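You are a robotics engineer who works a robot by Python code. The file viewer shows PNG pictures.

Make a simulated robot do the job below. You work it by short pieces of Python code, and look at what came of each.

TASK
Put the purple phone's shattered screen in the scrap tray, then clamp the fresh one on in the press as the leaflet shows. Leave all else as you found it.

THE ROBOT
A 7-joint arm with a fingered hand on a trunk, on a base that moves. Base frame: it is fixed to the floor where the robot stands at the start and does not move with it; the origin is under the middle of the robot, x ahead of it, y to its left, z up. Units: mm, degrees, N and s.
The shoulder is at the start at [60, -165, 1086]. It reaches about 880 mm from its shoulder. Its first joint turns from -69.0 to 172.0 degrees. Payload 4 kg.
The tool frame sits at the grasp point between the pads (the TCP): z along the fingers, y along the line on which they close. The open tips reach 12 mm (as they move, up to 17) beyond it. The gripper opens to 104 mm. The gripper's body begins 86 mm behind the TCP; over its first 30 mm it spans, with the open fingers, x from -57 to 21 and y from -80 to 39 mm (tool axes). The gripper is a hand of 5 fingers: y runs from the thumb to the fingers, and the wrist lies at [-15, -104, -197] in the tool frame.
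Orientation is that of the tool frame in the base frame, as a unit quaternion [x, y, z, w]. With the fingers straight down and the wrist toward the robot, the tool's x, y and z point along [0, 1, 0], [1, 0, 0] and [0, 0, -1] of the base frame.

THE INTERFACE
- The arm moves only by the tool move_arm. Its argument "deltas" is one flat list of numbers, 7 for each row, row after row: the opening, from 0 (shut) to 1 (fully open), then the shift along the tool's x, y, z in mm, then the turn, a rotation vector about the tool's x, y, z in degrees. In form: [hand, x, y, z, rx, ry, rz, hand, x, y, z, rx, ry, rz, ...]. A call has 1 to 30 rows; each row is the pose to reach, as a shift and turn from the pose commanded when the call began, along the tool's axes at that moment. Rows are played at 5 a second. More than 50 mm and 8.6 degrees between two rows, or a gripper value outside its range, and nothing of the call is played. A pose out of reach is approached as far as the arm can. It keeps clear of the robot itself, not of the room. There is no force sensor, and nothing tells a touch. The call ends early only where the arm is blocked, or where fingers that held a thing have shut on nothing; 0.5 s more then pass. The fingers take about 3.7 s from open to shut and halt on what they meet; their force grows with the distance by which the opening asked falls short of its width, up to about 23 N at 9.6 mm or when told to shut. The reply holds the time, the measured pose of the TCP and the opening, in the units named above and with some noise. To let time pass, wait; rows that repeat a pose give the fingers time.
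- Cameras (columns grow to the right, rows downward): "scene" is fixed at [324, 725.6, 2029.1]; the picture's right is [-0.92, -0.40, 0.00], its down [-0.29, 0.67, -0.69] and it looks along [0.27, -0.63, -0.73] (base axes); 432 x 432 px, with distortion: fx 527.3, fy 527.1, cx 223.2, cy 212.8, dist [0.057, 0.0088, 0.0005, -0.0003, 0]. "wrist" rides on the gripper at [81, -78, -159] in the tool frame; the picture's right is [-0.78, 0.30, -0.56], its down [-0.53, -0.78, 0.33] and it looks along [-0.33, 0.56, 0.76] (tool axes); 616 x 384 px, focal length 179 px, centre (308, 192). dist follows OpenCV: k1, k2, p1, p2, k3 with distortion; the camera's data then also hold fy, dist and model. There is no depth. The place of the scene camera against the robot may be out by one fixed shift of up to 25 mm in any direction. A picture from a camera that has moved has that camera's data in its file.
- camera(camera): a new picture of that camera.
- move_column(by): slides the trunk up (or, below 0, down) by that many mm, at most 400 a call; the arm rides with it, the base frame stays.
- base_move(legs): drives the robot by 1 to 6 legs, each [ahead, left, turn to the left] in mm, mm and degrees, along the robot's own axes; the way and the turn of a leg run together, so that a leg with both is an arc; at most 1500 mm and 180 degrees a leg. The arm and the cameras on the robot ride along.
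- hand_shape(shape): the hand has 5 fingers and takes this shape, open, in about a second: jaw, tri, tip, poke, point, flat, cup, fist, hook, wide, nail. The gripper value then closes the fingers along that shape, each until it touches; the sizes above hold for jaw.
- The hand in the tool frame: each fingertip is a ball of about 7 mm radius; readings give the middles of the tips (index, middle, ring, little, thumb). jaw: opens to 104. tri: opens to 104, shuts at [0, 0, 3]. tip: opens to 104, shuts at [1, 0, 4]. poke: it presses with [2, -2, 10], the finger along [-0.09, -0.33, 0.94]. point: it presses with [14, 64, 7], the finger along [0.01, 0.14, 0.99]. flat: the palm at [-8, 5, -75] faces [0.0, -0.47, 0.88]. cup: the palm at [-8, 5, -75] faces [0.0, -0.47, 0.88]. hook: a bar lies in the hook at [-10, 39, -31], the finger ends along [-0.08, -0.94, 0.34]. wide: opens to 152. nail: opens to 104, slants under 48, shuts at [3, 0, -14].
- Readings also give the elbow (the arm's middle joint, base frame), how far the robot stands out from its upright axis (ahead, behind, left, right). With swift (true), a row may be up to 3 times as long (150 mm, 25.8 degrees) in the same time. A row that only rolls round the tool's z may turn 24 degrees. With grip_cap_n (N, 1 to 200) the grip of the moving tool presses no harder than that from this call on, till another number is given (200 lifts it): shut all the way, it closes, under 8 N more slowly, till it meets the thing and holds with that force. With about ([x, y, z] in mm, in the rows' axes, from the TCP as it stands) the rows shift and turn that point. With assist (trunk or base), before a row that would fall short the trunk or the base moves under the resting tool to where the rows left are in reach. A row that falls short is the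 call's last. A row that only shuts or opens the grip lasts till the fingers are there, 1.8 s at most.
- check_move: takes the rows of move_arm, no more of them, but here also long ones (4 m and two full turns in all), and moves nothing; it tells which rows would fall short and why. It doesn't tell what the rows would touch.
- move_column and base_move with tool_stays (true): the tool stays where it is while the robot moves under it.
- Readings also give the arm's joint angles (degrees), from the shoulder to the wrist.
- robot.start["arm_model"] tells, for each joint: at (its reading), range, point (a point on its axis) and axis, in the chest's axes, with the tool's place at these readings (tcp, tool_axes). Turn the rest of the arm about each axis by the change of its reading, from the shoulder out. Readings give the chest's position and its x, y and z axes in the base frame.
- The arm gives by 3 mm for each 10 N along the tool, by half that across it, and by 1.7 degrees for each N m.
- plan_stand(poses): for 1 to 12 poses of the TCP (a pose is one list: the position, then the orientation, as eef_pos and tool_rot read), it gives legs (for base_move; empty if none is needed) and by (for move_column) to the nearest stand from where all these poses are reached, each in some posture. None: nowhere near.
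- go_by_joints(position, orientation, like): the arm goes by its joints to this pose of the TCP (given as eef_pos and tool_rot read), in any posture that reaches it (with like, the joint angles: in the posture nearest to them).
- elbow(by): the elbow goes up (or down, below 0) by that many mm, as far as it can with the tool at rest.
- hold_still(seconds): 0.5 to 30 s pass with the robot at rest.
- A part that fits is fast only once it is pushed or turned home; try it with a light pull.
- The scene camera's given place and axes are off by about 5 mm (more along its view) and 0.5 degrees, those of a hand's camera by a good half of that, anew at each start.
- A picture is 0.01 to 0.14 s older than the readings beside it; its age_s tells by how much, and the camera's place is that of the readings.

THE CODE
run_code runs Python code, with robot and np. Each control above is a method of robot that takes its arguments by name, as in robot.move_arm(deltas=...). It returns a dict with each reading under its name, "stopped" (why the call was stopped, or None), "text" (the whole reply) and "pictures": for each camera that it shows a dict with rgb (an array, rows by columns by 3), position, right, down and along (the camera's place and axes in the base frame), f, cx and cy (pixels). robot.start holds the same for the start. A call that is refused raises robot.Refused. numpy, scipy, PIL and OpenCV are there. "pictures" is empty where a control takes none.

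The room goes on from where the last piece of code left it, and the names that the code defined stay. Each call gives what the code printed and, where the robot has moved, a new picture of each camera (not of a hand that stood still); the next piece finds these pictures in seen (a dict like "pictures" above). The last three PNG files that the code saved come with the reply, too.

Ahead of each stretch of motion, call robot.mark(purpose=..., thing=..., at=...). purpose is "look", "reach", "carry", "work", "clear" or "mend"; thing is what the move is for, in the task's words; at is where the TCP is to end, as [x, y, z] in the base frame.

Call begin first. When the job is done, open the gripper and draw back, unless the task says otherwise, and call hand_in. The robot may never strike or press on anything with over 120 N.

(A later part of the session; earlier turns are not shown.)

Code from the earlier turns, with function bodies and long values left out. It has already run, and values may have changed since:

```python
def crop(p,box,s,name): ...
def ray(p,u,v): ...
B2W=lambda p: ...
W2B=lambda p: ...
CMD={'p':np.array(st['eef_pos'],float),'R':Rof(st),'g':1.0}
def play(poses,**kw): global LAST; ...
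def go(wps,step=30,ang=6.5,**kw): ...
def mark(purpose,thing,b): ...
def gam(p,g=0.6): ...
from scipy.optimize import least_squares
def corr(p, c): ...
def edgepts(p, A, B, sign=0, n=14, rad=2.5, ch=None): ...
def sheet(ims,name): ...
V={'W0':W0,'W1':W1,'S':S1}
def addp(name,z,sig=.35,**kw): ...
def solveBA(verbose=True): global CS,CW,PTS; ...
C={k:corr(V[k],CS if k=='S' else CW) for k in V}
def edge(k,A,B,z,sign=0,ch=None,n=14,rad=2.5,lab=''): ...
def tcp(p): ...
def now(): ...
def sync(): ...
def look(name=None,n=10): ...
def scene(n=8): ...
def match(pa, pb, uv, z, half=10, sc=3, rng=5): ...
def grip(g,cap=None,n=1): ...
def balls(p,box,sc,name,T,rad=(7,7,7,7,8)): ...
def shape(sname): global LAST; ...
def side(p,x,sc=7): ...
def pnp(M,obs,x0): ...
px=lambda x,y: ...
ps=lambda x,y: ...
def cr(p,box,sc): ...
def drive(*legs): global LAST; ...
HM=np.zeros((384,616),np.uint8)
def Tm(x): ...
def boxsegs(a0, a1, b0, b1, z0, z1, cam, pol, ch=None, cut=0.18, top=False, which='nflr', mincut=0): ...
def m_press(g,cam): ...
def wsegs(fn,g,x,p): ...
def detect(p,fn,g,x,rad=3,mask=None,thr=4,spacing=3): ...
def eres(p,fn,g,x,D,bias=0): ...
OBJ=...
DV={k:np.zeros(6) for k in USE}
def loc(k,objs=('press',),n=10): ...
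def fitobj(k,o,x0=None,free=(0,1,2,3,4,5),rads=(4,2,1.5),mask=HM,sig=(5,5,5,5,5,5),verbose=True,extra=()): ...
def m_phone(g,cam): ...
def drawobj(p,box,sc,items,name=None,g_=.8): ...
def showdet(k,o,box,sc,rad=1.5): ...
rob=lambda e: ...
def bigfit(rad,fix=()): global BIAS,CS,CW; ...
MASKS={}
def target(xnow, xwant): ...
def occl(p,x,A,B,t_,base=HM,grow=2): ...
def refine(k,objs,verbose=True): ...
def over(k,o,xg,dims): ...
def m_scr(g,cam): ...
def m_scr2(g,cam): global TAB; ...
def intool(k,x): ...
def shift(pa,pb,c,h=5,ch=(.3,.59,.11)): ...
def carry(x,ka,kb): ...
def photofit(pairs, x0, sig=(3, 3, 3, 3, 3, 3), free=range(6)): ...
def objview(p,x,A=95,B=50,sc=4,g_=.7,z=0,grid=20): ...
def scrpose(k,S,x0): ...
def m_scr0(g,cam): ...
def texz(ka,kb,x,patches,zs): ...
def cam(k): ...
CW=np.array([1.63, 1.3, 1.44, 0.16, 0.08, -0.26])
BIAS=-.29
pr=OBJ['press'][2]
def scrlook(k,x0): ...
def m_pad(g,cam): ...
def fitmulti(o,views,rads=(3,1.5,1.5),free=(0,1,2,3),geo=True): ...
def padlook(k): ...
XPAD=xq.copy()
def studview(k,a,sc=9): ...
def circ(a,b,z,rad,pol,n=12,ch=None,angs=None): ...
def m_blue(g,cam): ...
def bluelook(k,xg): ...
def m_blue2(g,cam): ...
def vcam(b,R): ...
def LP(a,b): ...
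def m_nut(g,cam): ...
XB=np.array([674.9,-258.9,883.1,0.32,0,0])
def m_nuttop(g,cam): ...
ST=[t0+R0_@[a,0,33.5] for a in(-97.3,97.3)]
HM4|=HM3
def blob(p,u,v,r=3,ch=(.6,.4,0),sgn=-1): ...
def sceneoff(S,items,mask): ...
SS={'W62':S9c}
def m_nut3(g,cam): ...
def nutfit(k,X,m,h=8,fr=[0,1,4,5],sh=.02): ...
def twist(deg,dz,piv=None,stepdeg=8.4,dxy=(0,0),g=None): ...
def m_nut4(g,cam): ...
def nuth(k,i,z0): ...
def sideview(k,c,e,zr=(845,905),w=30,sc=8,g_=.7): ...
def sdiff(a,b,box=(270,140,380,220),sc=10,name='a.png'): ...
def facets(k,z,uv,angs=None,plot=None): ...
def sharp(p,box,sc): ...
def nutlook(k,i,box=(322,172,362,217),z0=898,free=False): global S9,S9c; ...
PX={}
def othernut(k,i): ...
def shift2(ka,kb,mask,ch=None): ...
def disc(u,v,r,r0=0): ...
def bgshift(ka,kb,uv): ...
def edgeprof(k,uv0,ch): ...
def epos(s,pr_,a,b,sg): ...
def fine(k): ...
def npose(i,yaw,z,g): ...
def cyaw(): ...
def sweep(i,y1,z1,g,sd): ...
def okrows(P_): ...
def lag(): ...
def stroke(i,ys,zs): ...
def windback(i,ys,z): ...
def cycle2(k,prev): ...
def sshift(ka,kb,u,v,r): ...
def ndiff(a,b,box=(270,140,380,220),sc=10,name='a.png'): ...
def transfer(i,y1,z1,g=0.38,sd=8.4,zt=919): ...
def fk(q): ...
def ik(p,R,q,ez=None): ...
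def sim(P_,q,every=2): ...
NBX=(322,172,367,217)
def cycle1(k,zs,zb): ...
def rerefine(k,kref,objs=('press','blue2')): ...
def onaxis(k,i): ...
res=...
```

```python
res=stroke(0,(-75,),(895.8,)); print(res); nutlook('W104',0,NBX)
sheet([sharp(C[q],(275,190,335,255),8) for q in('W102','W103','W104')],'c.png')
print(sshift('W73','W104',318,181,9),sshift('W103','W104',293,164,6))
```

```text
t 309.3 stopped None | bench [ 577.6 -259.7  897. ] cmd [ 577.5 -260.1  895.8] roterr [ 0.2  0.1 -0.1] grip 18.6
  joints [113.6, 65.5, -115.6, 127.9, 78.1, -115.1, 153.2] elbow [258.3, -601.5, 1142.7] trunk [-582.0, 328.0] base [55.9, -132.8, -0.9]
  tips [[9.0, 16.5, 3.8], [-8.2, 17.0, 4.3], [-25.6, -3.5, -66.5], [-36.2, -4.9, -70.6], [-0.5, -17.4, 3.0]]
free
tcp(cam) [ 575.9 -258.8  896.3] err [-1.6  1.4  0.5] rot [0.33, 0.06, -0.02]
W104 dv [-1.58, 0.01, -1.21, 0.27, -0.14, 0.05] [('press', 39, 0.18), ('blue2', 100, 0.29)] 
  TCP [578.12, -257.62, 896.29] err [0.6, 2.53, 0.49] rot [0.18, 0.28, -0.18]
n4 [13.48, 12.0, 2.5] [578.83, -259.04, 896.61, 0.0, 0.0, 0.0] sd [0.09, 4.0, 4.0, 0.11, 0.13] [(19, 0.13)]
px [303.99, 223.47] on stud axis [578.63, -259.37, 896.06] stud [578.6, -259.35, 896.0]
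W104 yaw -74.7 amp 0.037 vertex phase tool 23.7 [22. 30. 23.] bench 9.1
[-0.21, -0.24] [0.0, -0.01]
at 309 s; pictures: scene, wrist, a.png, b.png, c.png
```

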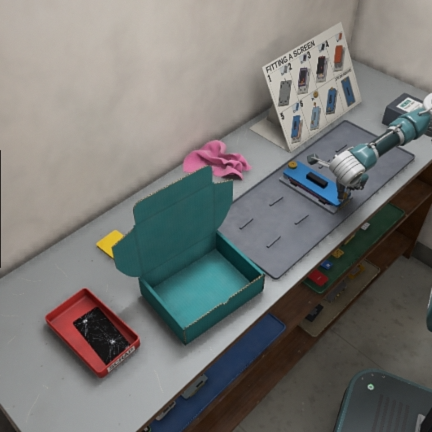

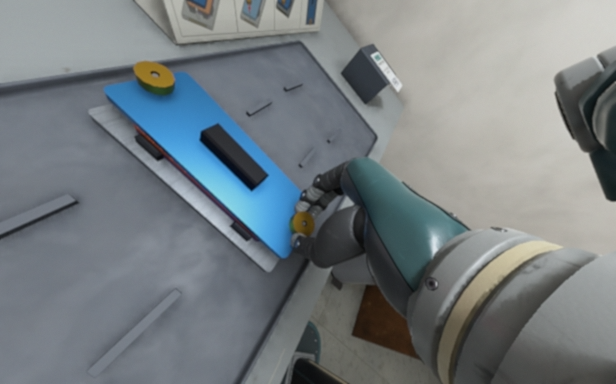

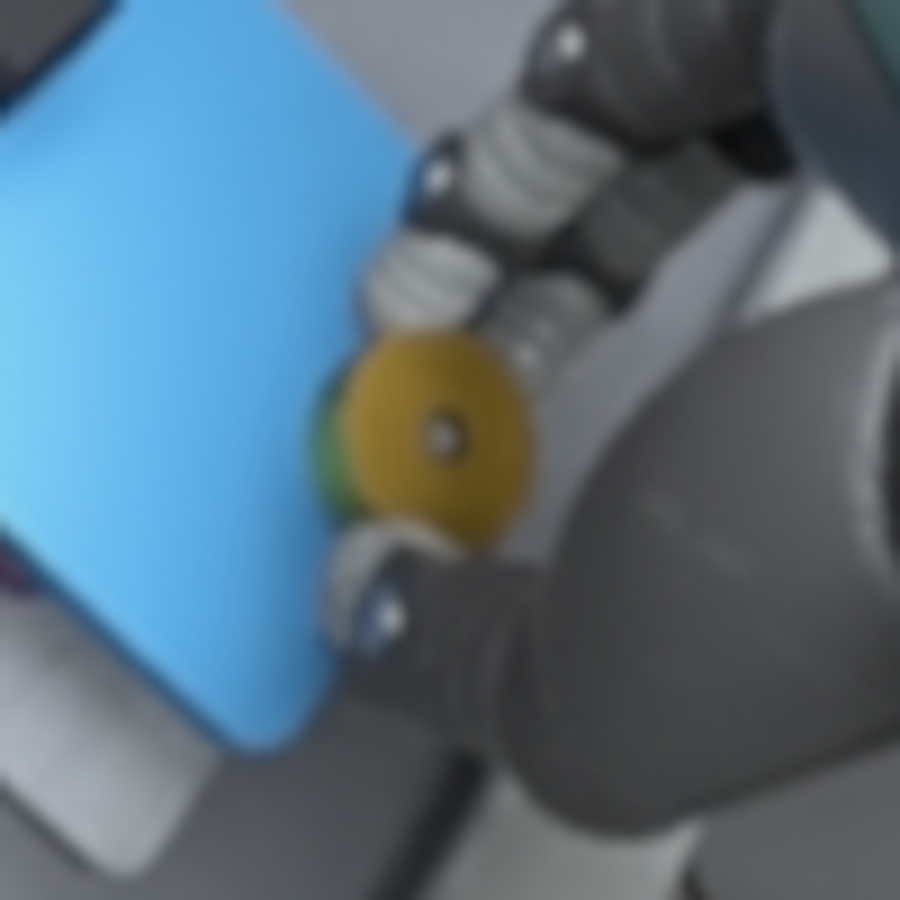

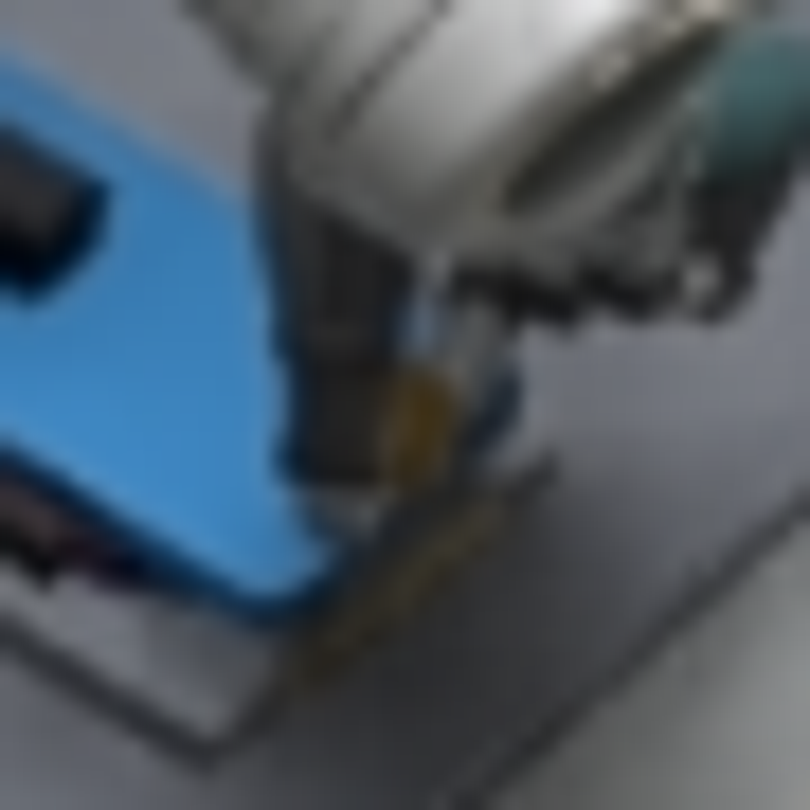

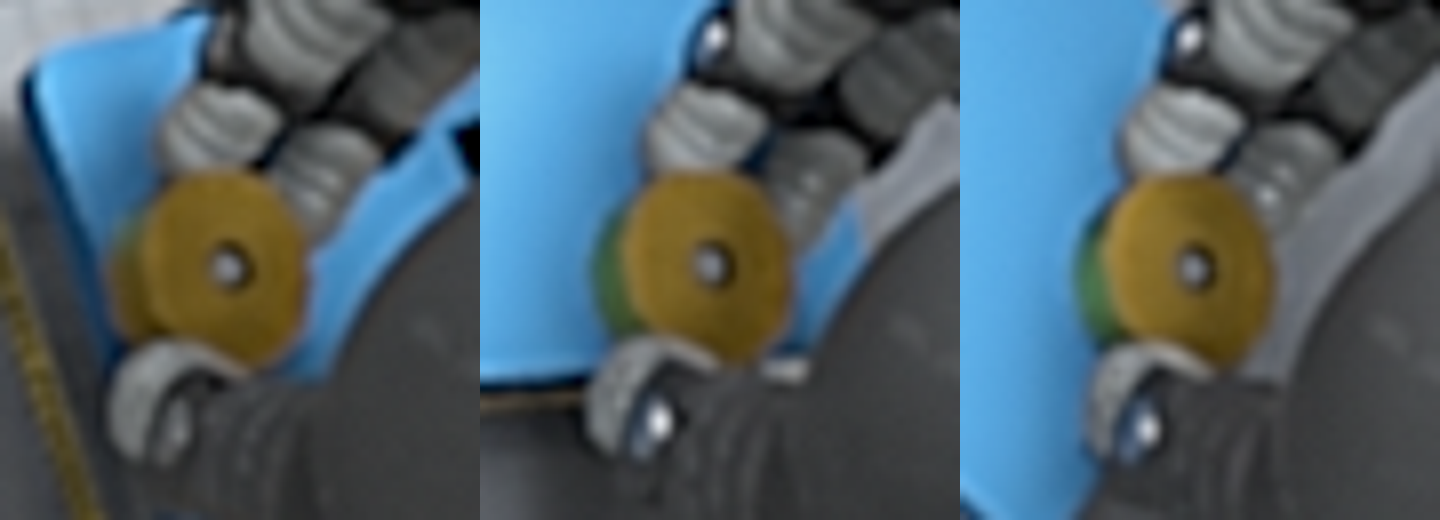

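```python
uv=othernut('W104',1)
y1=-96 if okrows(sweep(0,-96,895.8,0.,12)) else -90
res=stroke(0,(y1,),(895.8,)); print(res); nutlook('W105',0,NBX); othernut('W105',1)
sheet([sharp(C[q],(275,190,335,255),8) for q in('W103','W104','W105')],'c.png')
cr(gam(C['W105'],.8),(30,50,200,170),7).save('b.png')
```

```text
n4 [13.46, 12.0, 2.5] [769.32, -256.27, 899.5, 0.0, 0.0, 0.0] sd [0.05, 4.0, 4.0, 0.07, 0.08] [(24, 0.1)]
  nut 1 on axis [772.41, -258.39, 896.01]
W104 yaw -74.7 amp 0.116 vertex phase tool 0.7 [ 5. 29.  1.] bench 16.0
t 310.1 stopped None | bench [ 577.9 -259.3  896.8] cmd [ 577.8 -260.   895.8] roterr [-0.1 -0.1  0. ] grip 19.0
  joints [115.9, 60.6, -120.1, 119.5, 91.2, -115.4, 170.9] elbow [275.6, -591.8, 1158.4] trunk [-582.0, 328.0] base [55.9, -132.8, -0.9]
  tips [[9.0, 17.2, 4.5], [-9.2, 16.7, 4.8], [-25.6, -3.5, -66.5], [-36.2, -4.9, -70.6], [-0.5, -17.4, 3.0]]
free
tcp(cam) [ 577.  -259.3  896. ] err [-0.8  0.7  0.2] rot [-0.0, -0.16, 0.01]
W105 dv [-1.48, 2.49, -1.74, 0.38, -0.03, 0.1] [('press', 37, 0.24), ('blue2', 102, 0.2)] 
  TCP [578.39, -257.14, 895.81] err [0.56, 2.84, 0.01] rot [-0.31, 0.03, -0.14]
n4 [13.54, 12.0, 2.5] [578.37, -258.95, 896.14, 0.0, 0.0, 0.0] sd [0.1, 4.0, 4.0, 0.12, 0.15] [(19, 0.17)]
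px [304.16, 223.32] on stud axis [578.31, -259.01, 896.04] stud [578.6, -259.35, 896.0]
W105 yaw -95.7 amp 0.051 vertex phase tool 23.0 [25. 23. 20.] bench 17.3
n4 [13.56, 12.0, 2.5] [769.52, -256.53, 899.5, 0.0, 0.0, 0.0] sd [0.03, 4.0, 4.0, 0.05, 0.05] [(24, 0.16)]
  nut 1 on axis [772.35, -258.48, 895.35]
W105 yaw -95.7 amp 0.115 vertex phase tool 24.2 [26. 23. 23.] bench 18.5
at 310 s; pictures: scene, wrist, a.png, c.png, b.png
```

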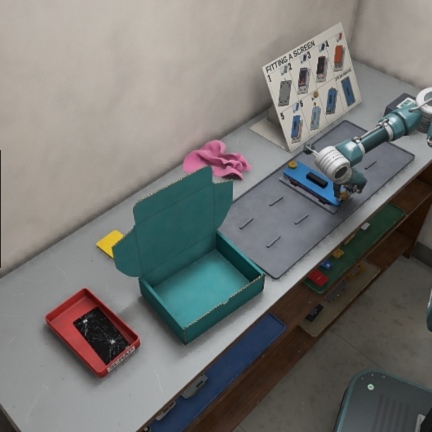

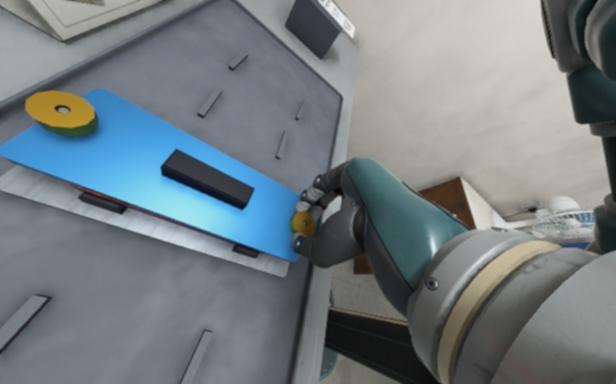

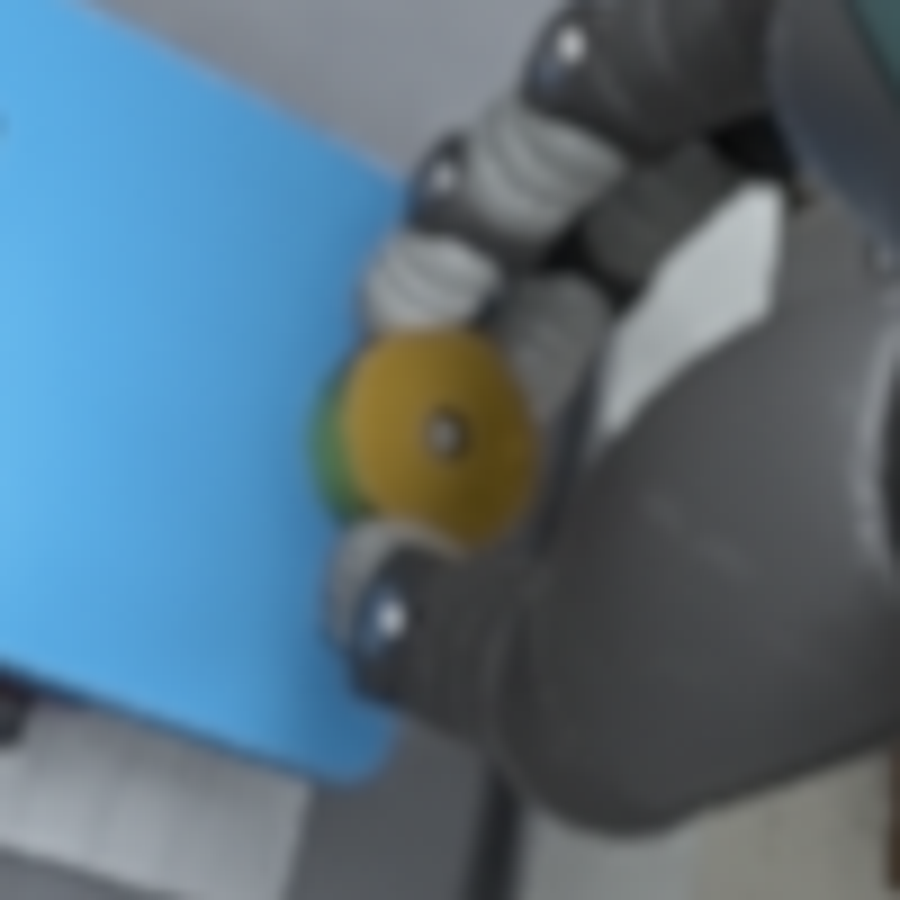

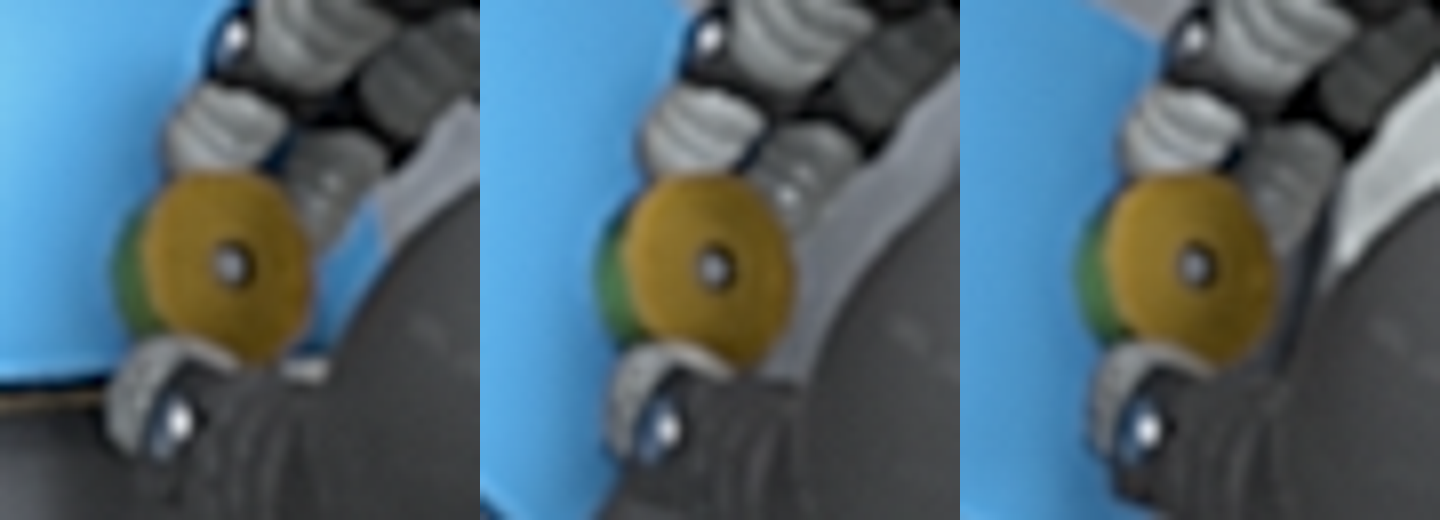

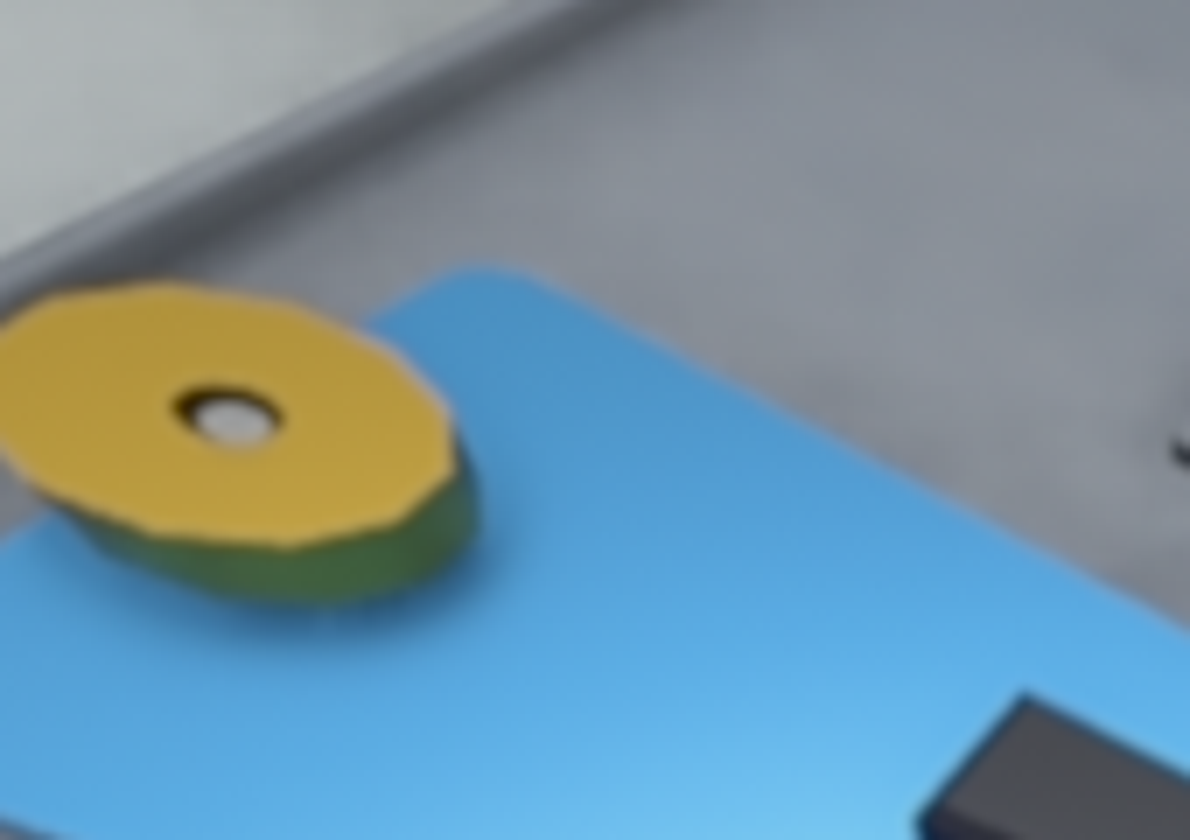

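```python
windback(0,(60,179.5),896.0)
nutlook('W106',0,NBX); rerefine('W106','W101'); onaxis('W106',0)
for q in('W100','W101','W106'): facets(q,896.5,PX[q],np.arange(0,360,2.))
sheet([sharp(C[q],(282,201,327,246),14) for q in('W101','W106')],'c.png'); ndiff('W101','W106',name='b.png')
```

```text
t 311.8 stopped None | bench [ 578.1 -259.4  898. ] cmd [ 577.8 -260.   895.8] roterr [ 0.2 -0.1 -0.1] grip 41.5
  joints [115.9, 60.6, -120.0, 119.6, 91.2, -115.4, 170.8] elbow [275.6, -591.8, 1158.4] trunk [-582.0, 328.0] base [55.9, -132.8, -0.9]
  tips [[8.4, 27.4, 4.5], [-8.7, 26.6, 3.9], [-24.8, -5.9, -56.6], [-36.6, -7.3, -63.8], [1.2, -31.6, 3.4]]
t 314.7 stopped None | bench [ 578.8 -260.5  897.3] cmd [ 578.7 -260.8  896. ] roterr [-0.  -0.  -0.1] grip 37.8
  joints [124.6, 102.2, -118.6, 124.0, 98.7, -62.0, -18.1] elbow [71.1, -633.4, 1049.3] trunk [-582.0, 328.0] base [55.9, -132.8, -0.9]
  tips [[8.4, 27.4, 4.5], [-8.7, 26.6, 3.9], [-25.5, -7.1, -54.8], [-36.3, -8.1, -62.1], [0.1, -28.6, 3.2]]
t 316.8 stopped None | bench [ 578.4 -259.3  897.5] cmd [ 578.3 -259.6  896. ] roterr [-0.  -0.2 -0.1] grip 38.8
  joints [113.0, 65.2, -119.0, 96.3, 127.3, -106.5, -128.8] elbow [261.3, -601.7, 1141.6] trunk [-582.0, 328.0] base [55.9, -132.8, -0.9]
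  tips [[8.4, 27.4, 4.5], [-8.7, 26.6, 3.9], [-25.5, -7.1, -54.8], [-36.3, -8.1, -62.1], [0.1, -28.6, 3.2]]
tcp(cam) [ 579.  -259.1  897.4] err [0.7 0.5 1.4] rot [-0.32, -0.14, -0.09]
W106 dv [-0.28, 1.42, 0.03, 0.04, -0.06, -0.18] [('press', 21, 0.12), ('blue2', 74, 0.16)] 
  TCP [580.06, -258.66, 896.73] err [1.76, 0.95, 0.73] rot [-0.26, -0.18, -0.26]
n4 [13.63, 12.0, 2.5] [578.29, -259.68, 897.06, 0.0, 0.0, 0.0] sd [0.09, 4.0, 4.0, 0.15, 0.11] [(19, 0.13)]
px [303.52, 222.97] on stud axis [578.29, -259.68, 897.05] stud [578.6, -259.35, 896.0]
W106 yaw 179.9 amp 0.063 vertex phase tool 16.8 [18. 18. 16.] bench 16.7
W106 [580.06, -258.66, 896.74] [21, 74] on axis [578.29, -259.68, 897.06]
W100 yaw 179.7 amp 0.058 vertex phase tool 16.9 [12. 18. 19.] bench 16.6
W101 yaw -179.9 amp 0.053 vertex phase tool 19.1 [11. 20. 21.] bench 19.2
W106 yaw 179.9 amp 0.062 vertex phase tool 17.0 [15. 17. 18.] bench 17.0
at 317 s; pictures: scene, wrist, a.png, c.png, b.png
```

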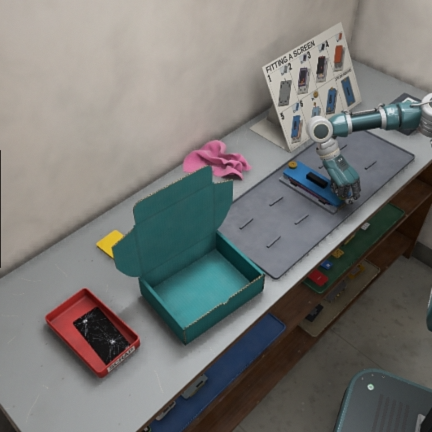

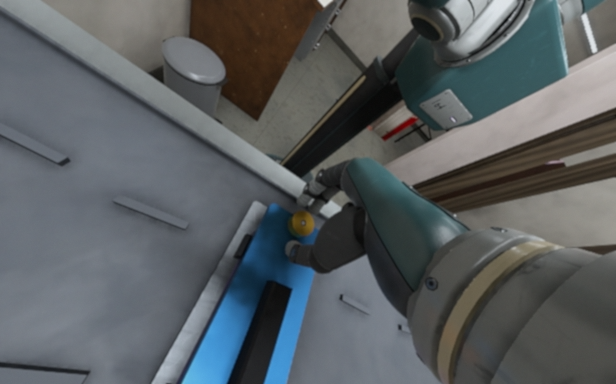

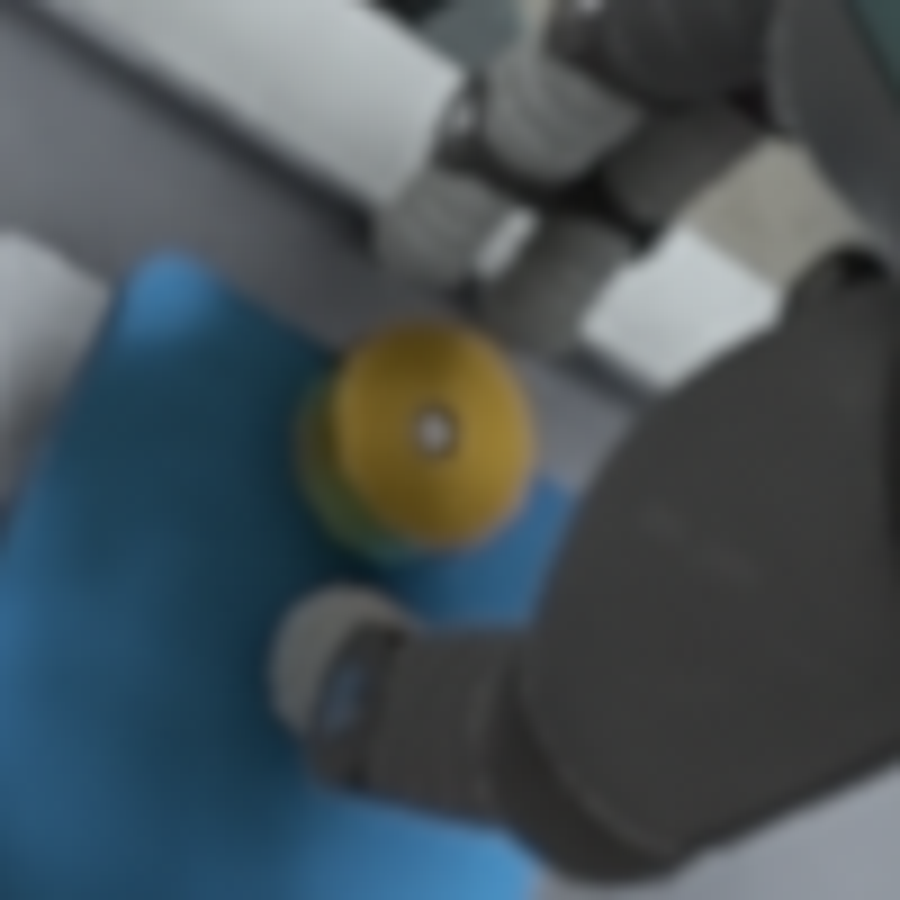

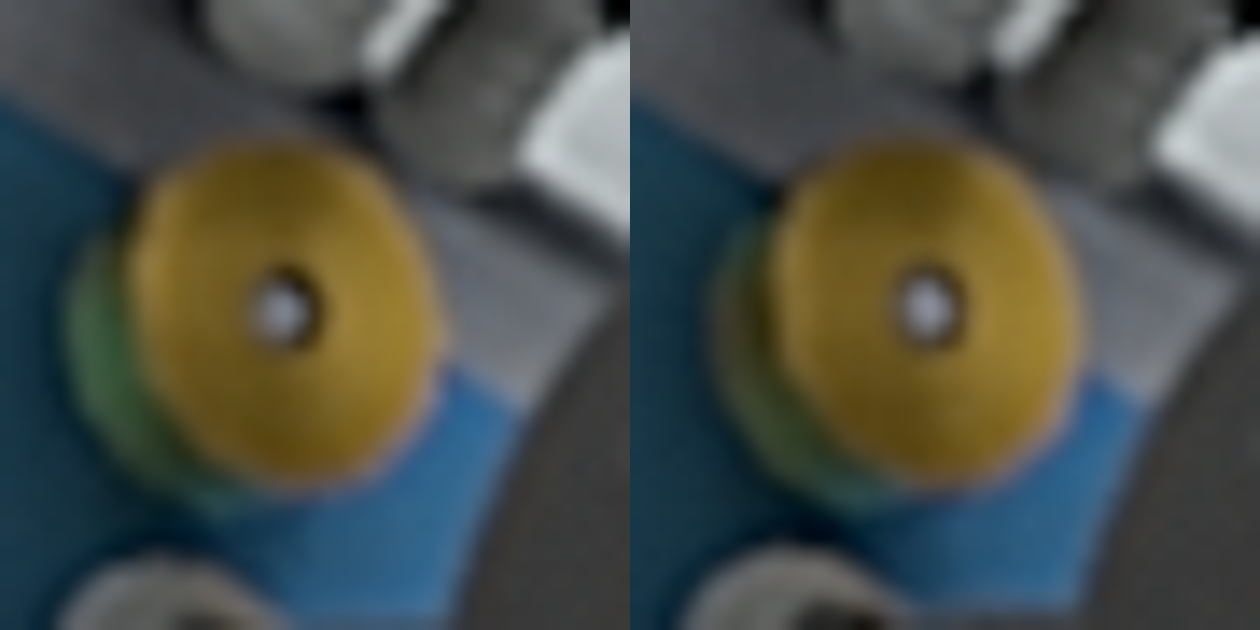

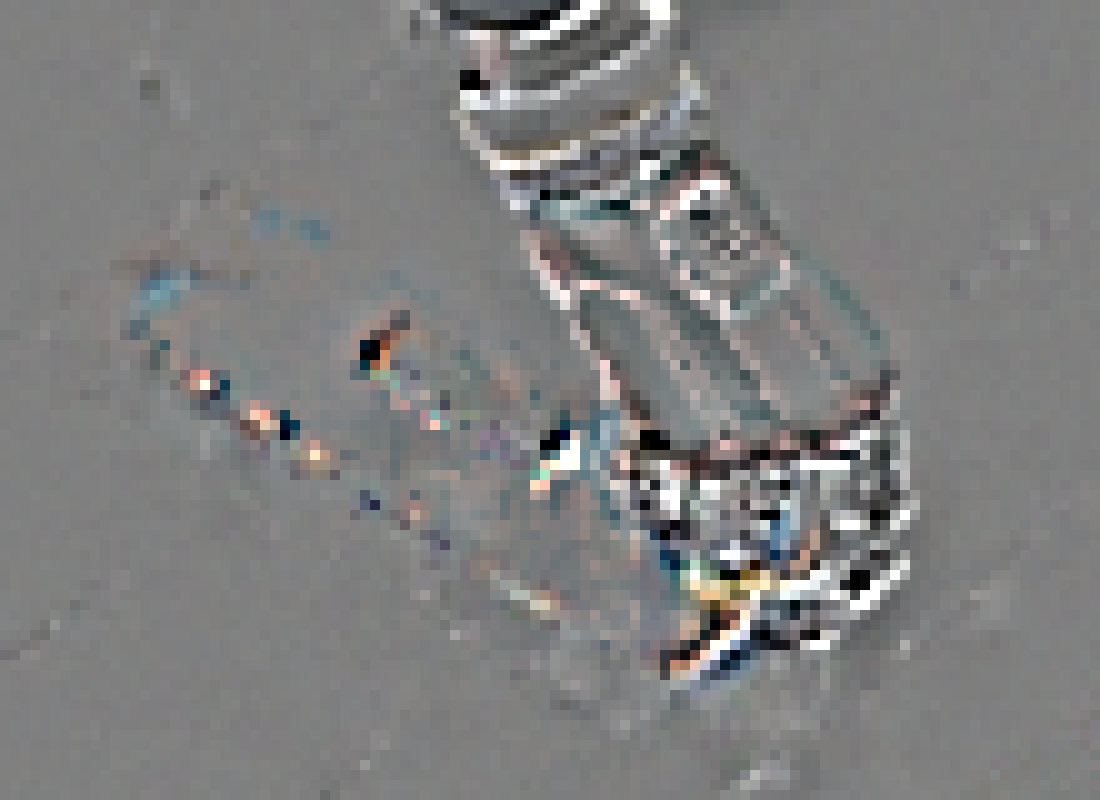

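```python
grip(0.0,cap=18)
res=stroke(0,(84,),(896.0,)); print(res); nutlook('W107',0,NBX)
sheet([sharp(C[q],(275,190,335,255),10) for q in('W105','W107')],'c.png')
```

```text
t 318.5 stopped None | bench [ 578.2 -259.2  897.3] cmd [ 578.3 -259.6  896. ] roterr [-0.2 -0.1 -0. ] grip 18.7
  joints [113.0, 65.1, -119.1, 96.3, 127.4, -106.4, -128.7] elbow [258.2, -599.7, 1139.2] trunk [-582.0, 328.0] base [55.9, -132.8, -0.9]
  tips [[9.6, 17.1, 5.1], [-9.2, 16.0, 3.4], [-24.1, -7.6, -60.7], [-36.4, -7.3, -67.6], [0.1, -18.1, 2.9]]
t 320.6 stopped None | bench [ 578.3 -259.9  897.1] cmd [ 578.9 -260.7  896. ] roterr [-0.2 -0.1  0. ] grip 17.7
  joints [116.1, 95.4, -113.0, 114.9, 116.8, -66.9, -48.2] elbow [100.5, -638.4, 1073.9] trunk [-582.0, 328.0] base [56.0, -132.8, -0.9]
  tips [[10.3, 14.9, 4.2], [-9.6, 15.1, 2.4], [-24.7, -4.4, -66.1], [-37.1, -6.1, -71.1], [-0.5, -19.1, 3.5]]
free
tcp(cam) [ 578.2 -259.2  896.9] err [-0.6  1.6  0.9] rot [-0.23, 0.07, 0.06]
W107 dv [-0.06, 0.34, -1.44, -0.06, -0.05, -0.09] [('press', 40, 0.15), ('blue2', 21, 0.24)] 
  TCP [577.79, -260.44, 897.74] err [-1.06, 0.3, 1.74] rot [-0.13, 0.04, 0.01]
n4 [13.6, 12.0, 2.5] [576.95, -260.12, 898.07, 0.0, 0.0, 0.0] sd [0.15, 4.0, 4.0, 0.16, 0.23] [(18, 0.28)]
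px [303.2, 224.3] on stud axis [578.29, -258.98, 895.56] stud [578.6, -259.35, 896.0]
W107 yaw 84.1 amp 0.087 vertex phase tool 8.7 [10.  6.  8.] bench 2.9
at 321 s; pictures: scene, wrist, a.png, b.png, c.png
```

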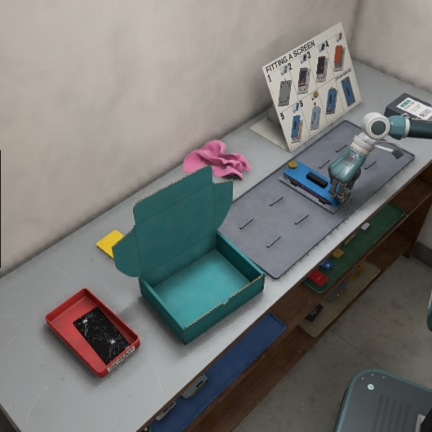

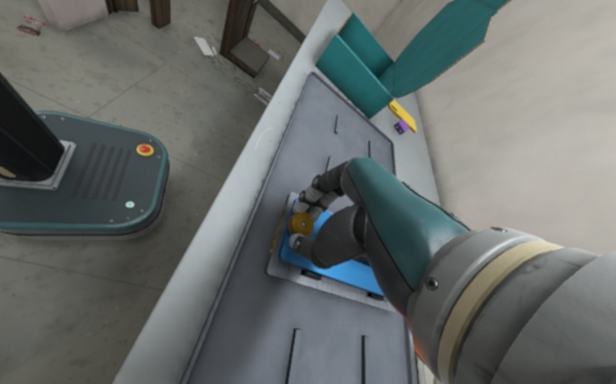

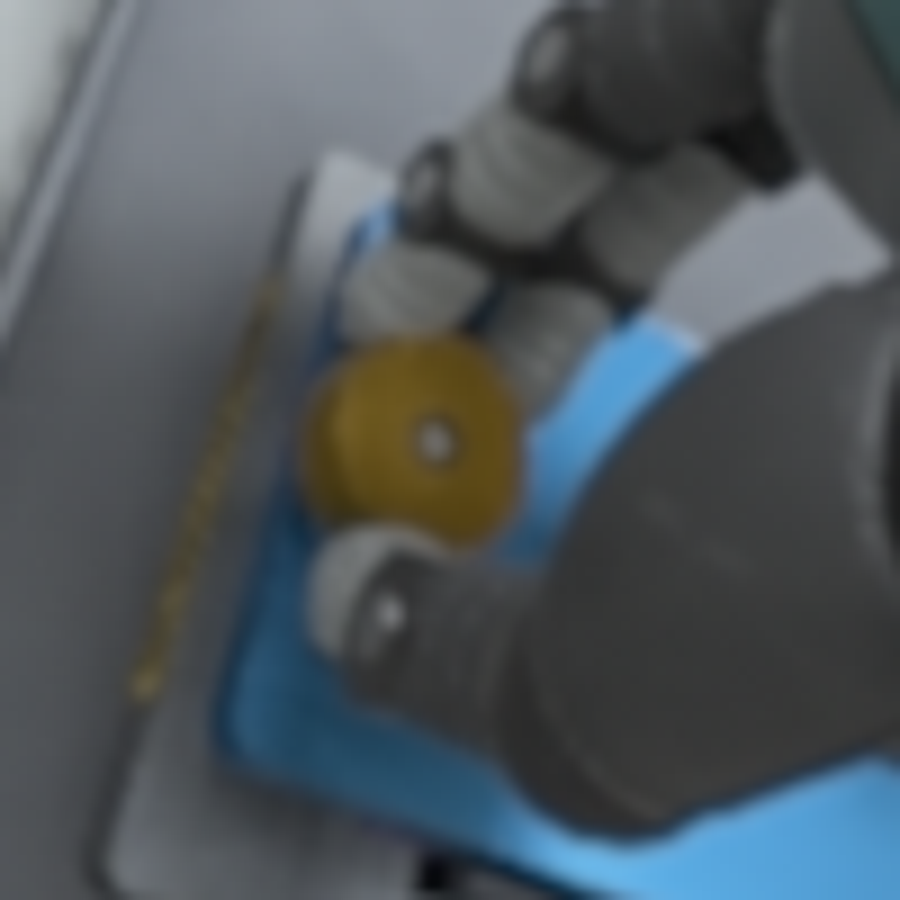

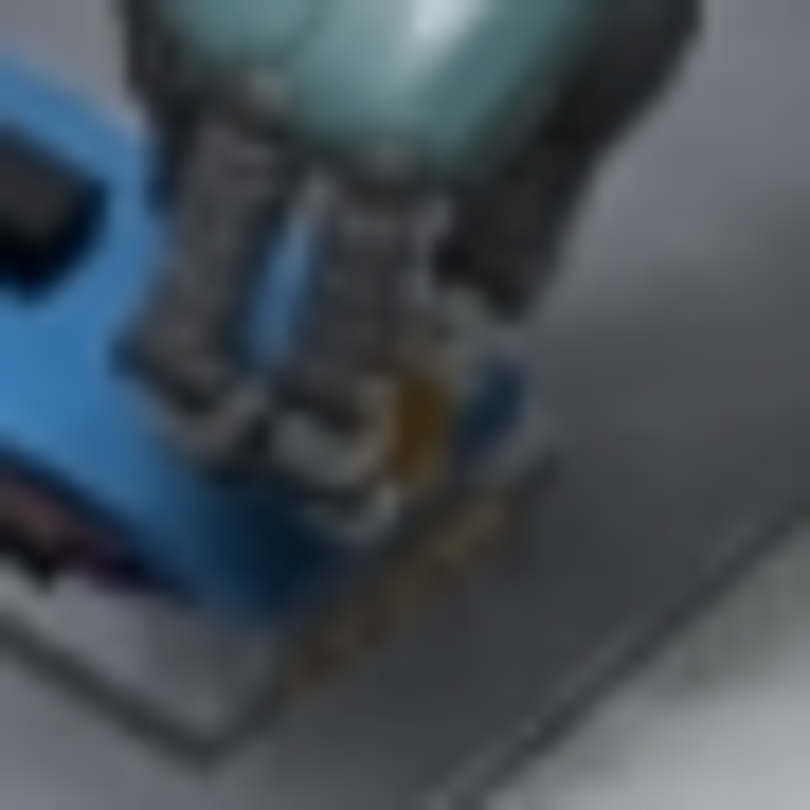

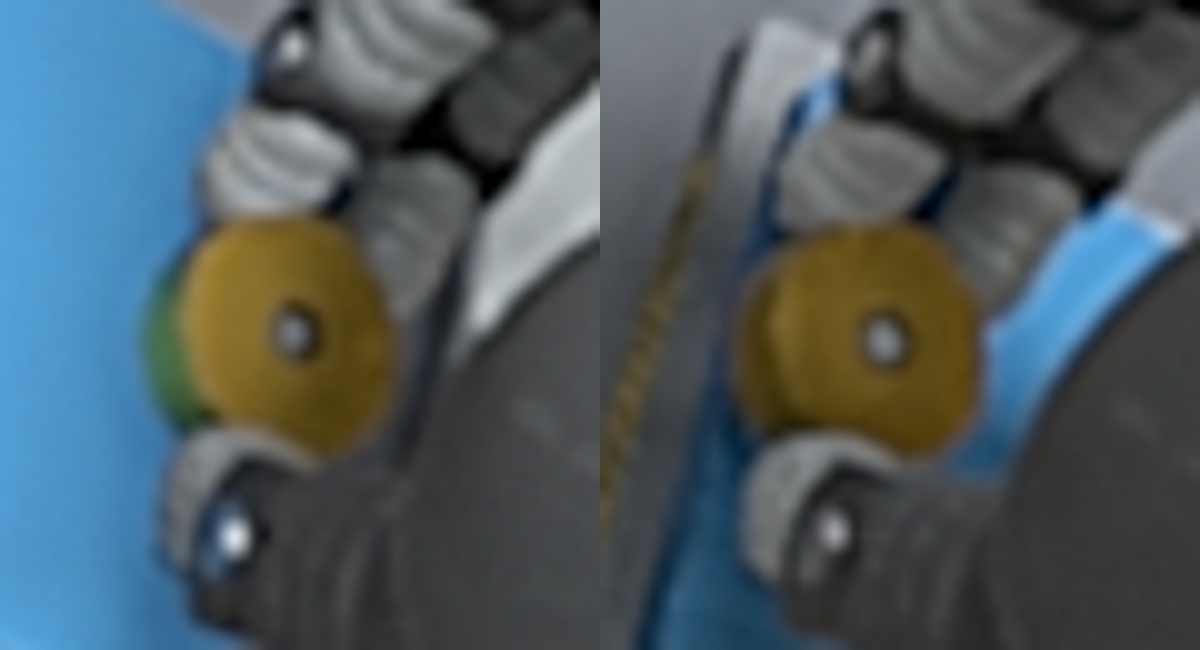

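```python
res=stroke(0,(-12,),(895.9,)); print(res); nutlook('W108',0,NBX)
if res=='free':
    res=stroke(0,(-75,),(895.8,)); print(res); nutlook('W109',0,NBX); othernut('W109',1)
    sheet([sharp(C[q],(275,190,335,255),8) for q in('W104','W108','W109')],'c.png'); ndiff('W104','W109',name='b.png')
```

```text
t 322.7 stopped None | bench [ 578.6 -264.2  896.8] cmd [ 577.4 -261.3  895.9] roterr [-0.3  0.1 -0.1] grip 17.1
  joints [115.2, 91.5, -113.8, 142.4, 52.5, -86.7, 84.4] elbow [117.9, -638.6, 1087.8] trunk [-582.0, 328.0] base [55.9, -132.9, -0.9]
  tips [[10.0, 15.3, 3.8], [-8.7, 14.8, 2.9], [-24.7, -4.4, -66.1], [-37.1, -6.1, -71.1], [-4.3, -16.5, 2.0]]
free
tcp(cam) [ 576.9 -262.5  896.3] err [-0.5 -1.2  0.4] rot [-0.28, 0.17, -0.09]
W108 dv [-1.47, 0.47, 0.5, 0.05, -0.08, -0.19] [('press', 35, 0.13), ('blue2', 63, 0.1)] 
  TCP [576.75, -261.53, 894.95] err [-0.64, -0.26, -0.95] rot [-0.22, 0.14, -0.29]
n4 [13.66, 12.0, 2.5] [578.03, -258.88, 895.28, 0.0, 0.0, 0.0] sd [0.09, 4.0, 4.0, 0.15, 0.11] [(19, 0.24)]
px [301.87, 222.99] on stud axis [578.47, -259.45, 894.28] stud [578.6, -259.35, 896.0]
W108 yaw -11.6 amp 0.023 vertex phase tool 4.7 [29.  8. 12.] bench 23.2
t 324.4 stopped None | bench [ 579.4 -261.8  898.7] cmd [ 577.5 -260.1  895.8] roterr [-0.2  0.1  0.2] grip 10.0
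  joints [114.0, 65.1, -116.0, 127.8, 78.3, -115.5, 153.5] elbow [256.6, -599.0, 1143.3] trunk [-582.0, 328.0] base [55.9, -132.9, -0.9]
  tips [[7.5, 8.1, 2.6], [-8.7, 12.0, 2.4], [-24.7, -4.4, -66.1], [-37.1, -6.1, -71.1], [12.0, 0.9, -4.0]]
free
tcp(cam) [ 578.7 -260.2  897.2] err [ 1.1 -0.1  1.4] rot [-0.3, 0.17, 0.2]
W109 dv [-2.91, -1.89, 0.89, 0.52, 0.03, -0.45] [('press', 34, 0.24), ('blue2', 91, 0.24)] 
  TCP [582.75, -261.98, 896.12] err [5.23, -1.84, 0.32] rot [-0.56, 0.05, -0.41]
n4 [17.16, 12.0, 2.5] [584.32, -264.22, 896.45, 0.0, 0.0, 0.0] sd [0.7, 4.0, 4.0, 0.72, 0.4] [(8, 0.15)]
px [303.82, 222.36] on stud axis [585.12, -262.64, 898.85] stud [578.6, -259.35, 896.0]
W109 yaw -74.4 amp nan vertex phase tool nan [nan nan 26.] bench nan
n4 [13.32, 12.0, 2.5] [763.06, -255.84, 899.5, 0.0, 0.0, 0.0] sd [0.05, 4.0, 4.0, 0.07, 0.08] [(24, 0.14)]
  nut 1 on axis [770.35, -261.2, 890.68]
W109 yaw -74.4 amp 0.114 vertex phase tool 29.5 [ 2. 28. 29.] bench 15.0
at 324 s; pictures: scene, wrist, a.png, c.png, b.png
```

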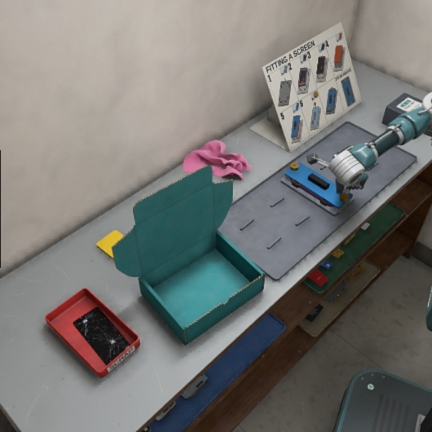

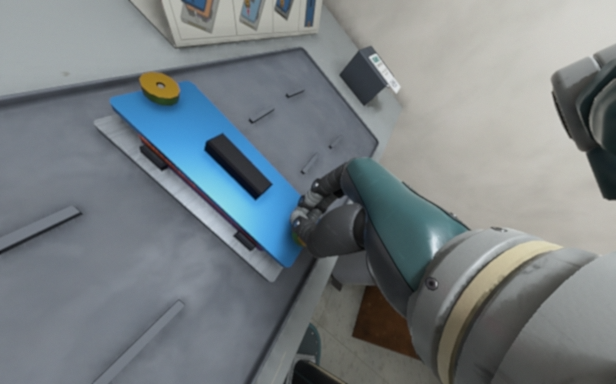

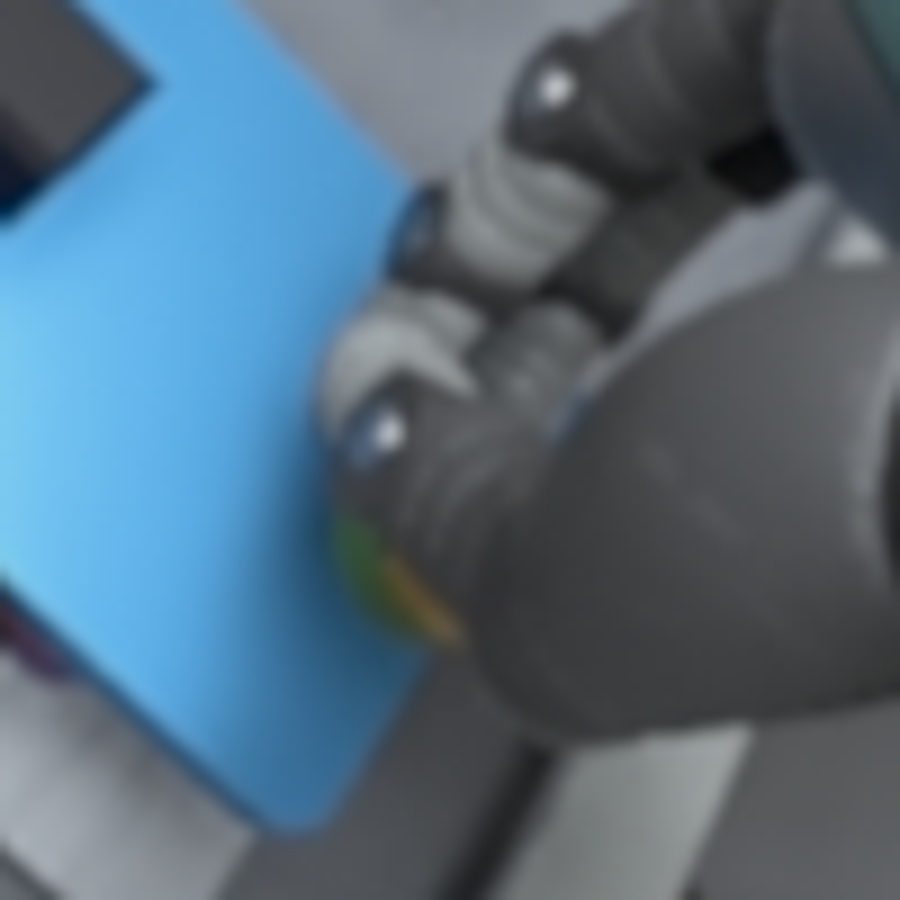

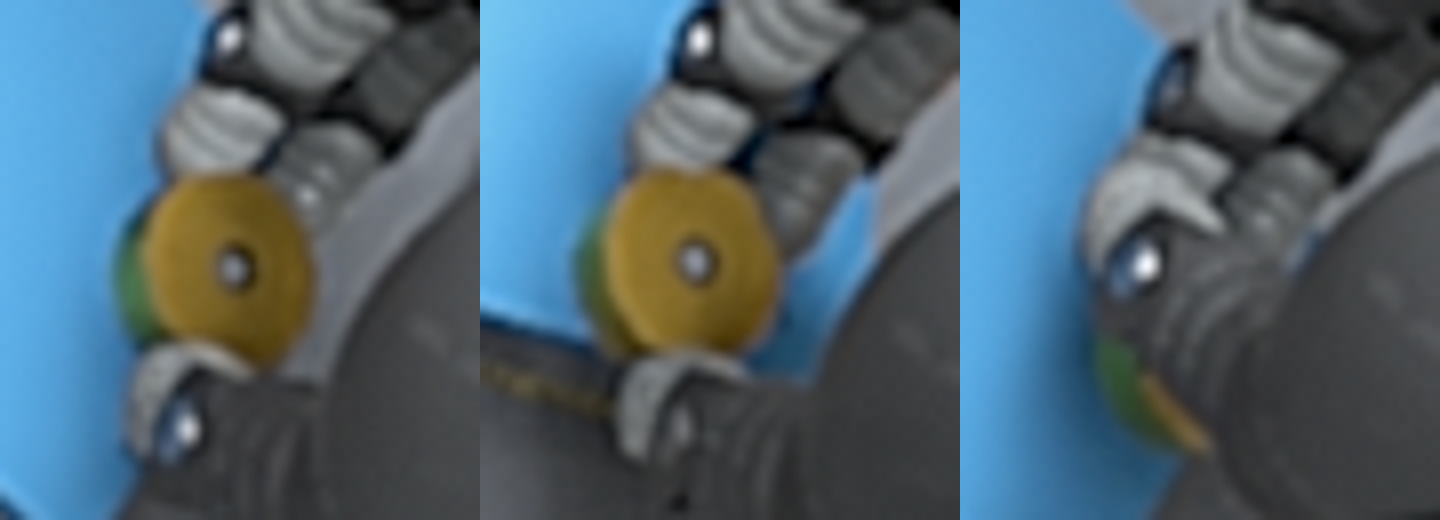

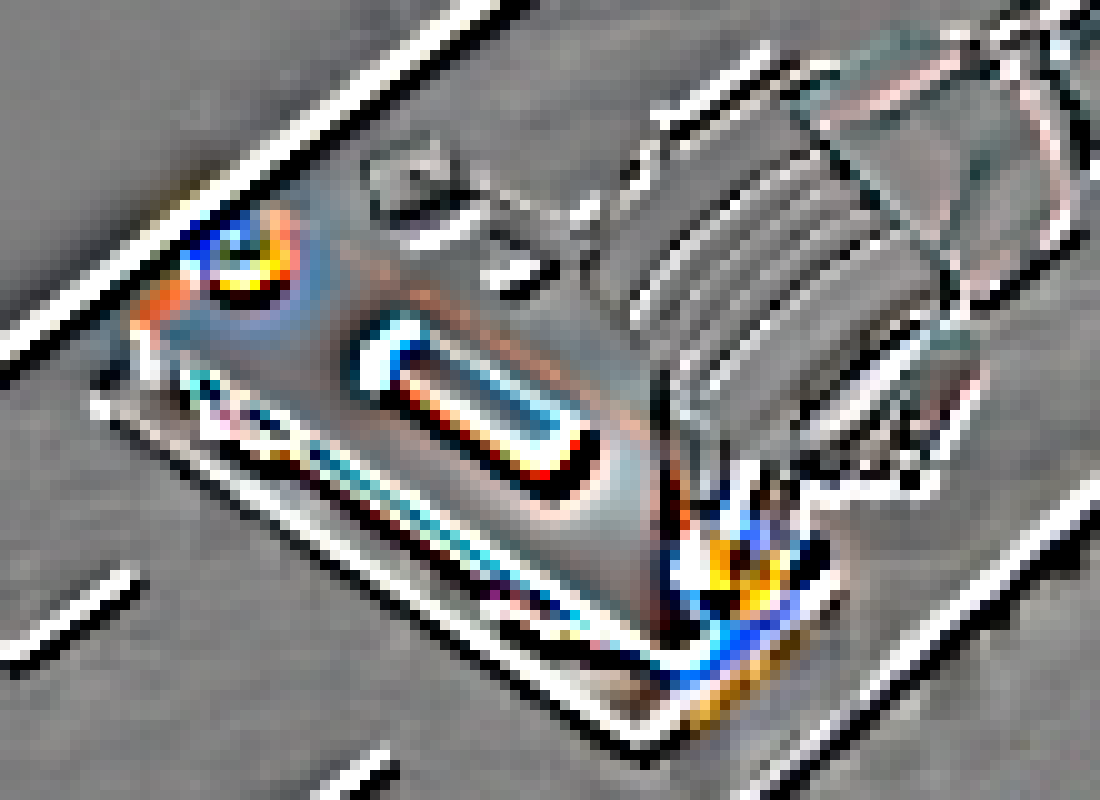

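```python
b=W2B(CMD['p']); mark('clear','first nut',[b[0],b[1],919])
go([(B2W([b[0],b[1],902]),None,0.2),(B2W([b[0],b[1],919]),None,0.38,6)])
look('W110'); k='W110'; S9=scene(32); SS[k]={**S9,'cx':S9['cx']+.36,'cy':S9['cy']-.09}
PR0,XB0,XPAD0,ST0=pr.copy(),XB.copy(),np.array(XPAD).copy(),[s.copy() for s in ST]
def freefit(k,dg=(0,0,0)):
    p=corr(V[k],CW); d=np.array([dg[0],dg[1],0,dg[2],0,0])
    xb=fitobj(p,'blue2',XB0+d,mask=HM4,rads=(6,3,1.5)); m=occl(p,xb,107.3,38.2,8,base=HM4,grow=2)|occl(p,XPAD0+xb-XB0,81.5,37.8,6,base=HM4,grow=2)
    xp=fitobj(p,'press',PR0+np.r_[(xb-XB0)[:4],0,0],free=(0,1,3),mask=m,rads=(3,1.5)); return xb,xp
a=freefit('W104'); c=freefit('W110',(-8,3,0)); c2=freefit('W109',(-8,3,0)); print(c[1]-a[1],c2[1]-a[1])
SM3=np.zeros((432,432),np.uint8); SM3[130:200,325:432]=1; SM3[145:172,300:330]=1
for q,d in(('W104',[0]*6),('W110',[-8,3,0,0,0,0])): fitobj(SS[q],'blue2',XB0+d,free=(0,1,3),mask=SM3,rads=(2.5,1.5,1.2))
crop(S9,(0,0,432,432),2.5,'a.png'); drawobj(C[k],(60,50,360,310),4,[('blue2',c[0],(255,255,0)),('press',c[1],(255,0,0))],'b.png')
```

```text
t 325.7 stopped None | bench [ 576.5 -259.6  919.4] cmd [ 577.5 -260.1  919. ] roterr [ 0.1 -0.2 -0.1] grip 36.0
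  joints [121.0, 64.4, -119.7, 127.6, 82.2, -115.5, 152.1] elbow [253.5, -597.4, 1162.5] trunk [-582.0, 328.0] base [55.8, -132.6, -0.9]
  tips [[9.4, 26.7, 4.2], [-8.8, 26.9, 3.9], [-24.4, -7.6, -54.2], [-36.4, -8.6, -63.1], [-1.3, -29.1, 4.0]]
tcp(cam) [ 575.2 -259.5  919.5] err [-2.3  0.7  0.5] rot [0.03, -0.24, 0.02]
blue2 [672.78, -259.85, 883.81, -0.47, 1.31, 0.7] sd [0.19, 0.18, 0.33, 0.09, 0.16, 0.23] n [100] med 0.11
press [671.84, -259.75, 863.25, 0.29, 0.0, 0.0] sd [0.27, 0.05, 0.05] n [41] med 0.06
blue2 [665.89, -259.56, 883.36, -0.83, 0.82, 0.52] sd [0.17, 0.18, 0.38, 0.1, 0.2, 0.24] n [97] med 0.14
press [665.19, -258.83, 862.8, -0.48, 0.0, 0.0] sd [0.26, 0.05, 0.05] n [39] med 0.06
blue2 [666.15, -258.55, 883.48, -0.82, 0.87, 0.44] sd [0.17, 0.17, 0.32, 0.09, 0.17, 0.22] n [98] med 0.13
press [665.57, -257.87, 862.93, -0.43, 0.0, 0.0] sd [0.27, 0.05, 0.05] n [42] med 0.05
[-6.6  0.9 -0.5 -0.8  0.   0. ] [-6.3  1.9 -0.3 -0.7  0.   0. ]
blue2 [676.23, -259.18, 883.1, -0.22, 0.0, 0.0] sd [0.61, 0.28, 0.32] n [32] med 0.06
blue2 [669.5, -257.29, 883.1, -0.87, 0.0, 0.0] sd [0.72, 0.28, 0.3] n [33] med 0.07
at 326 s; pictures: scene, wrist, a.png, b.png
```

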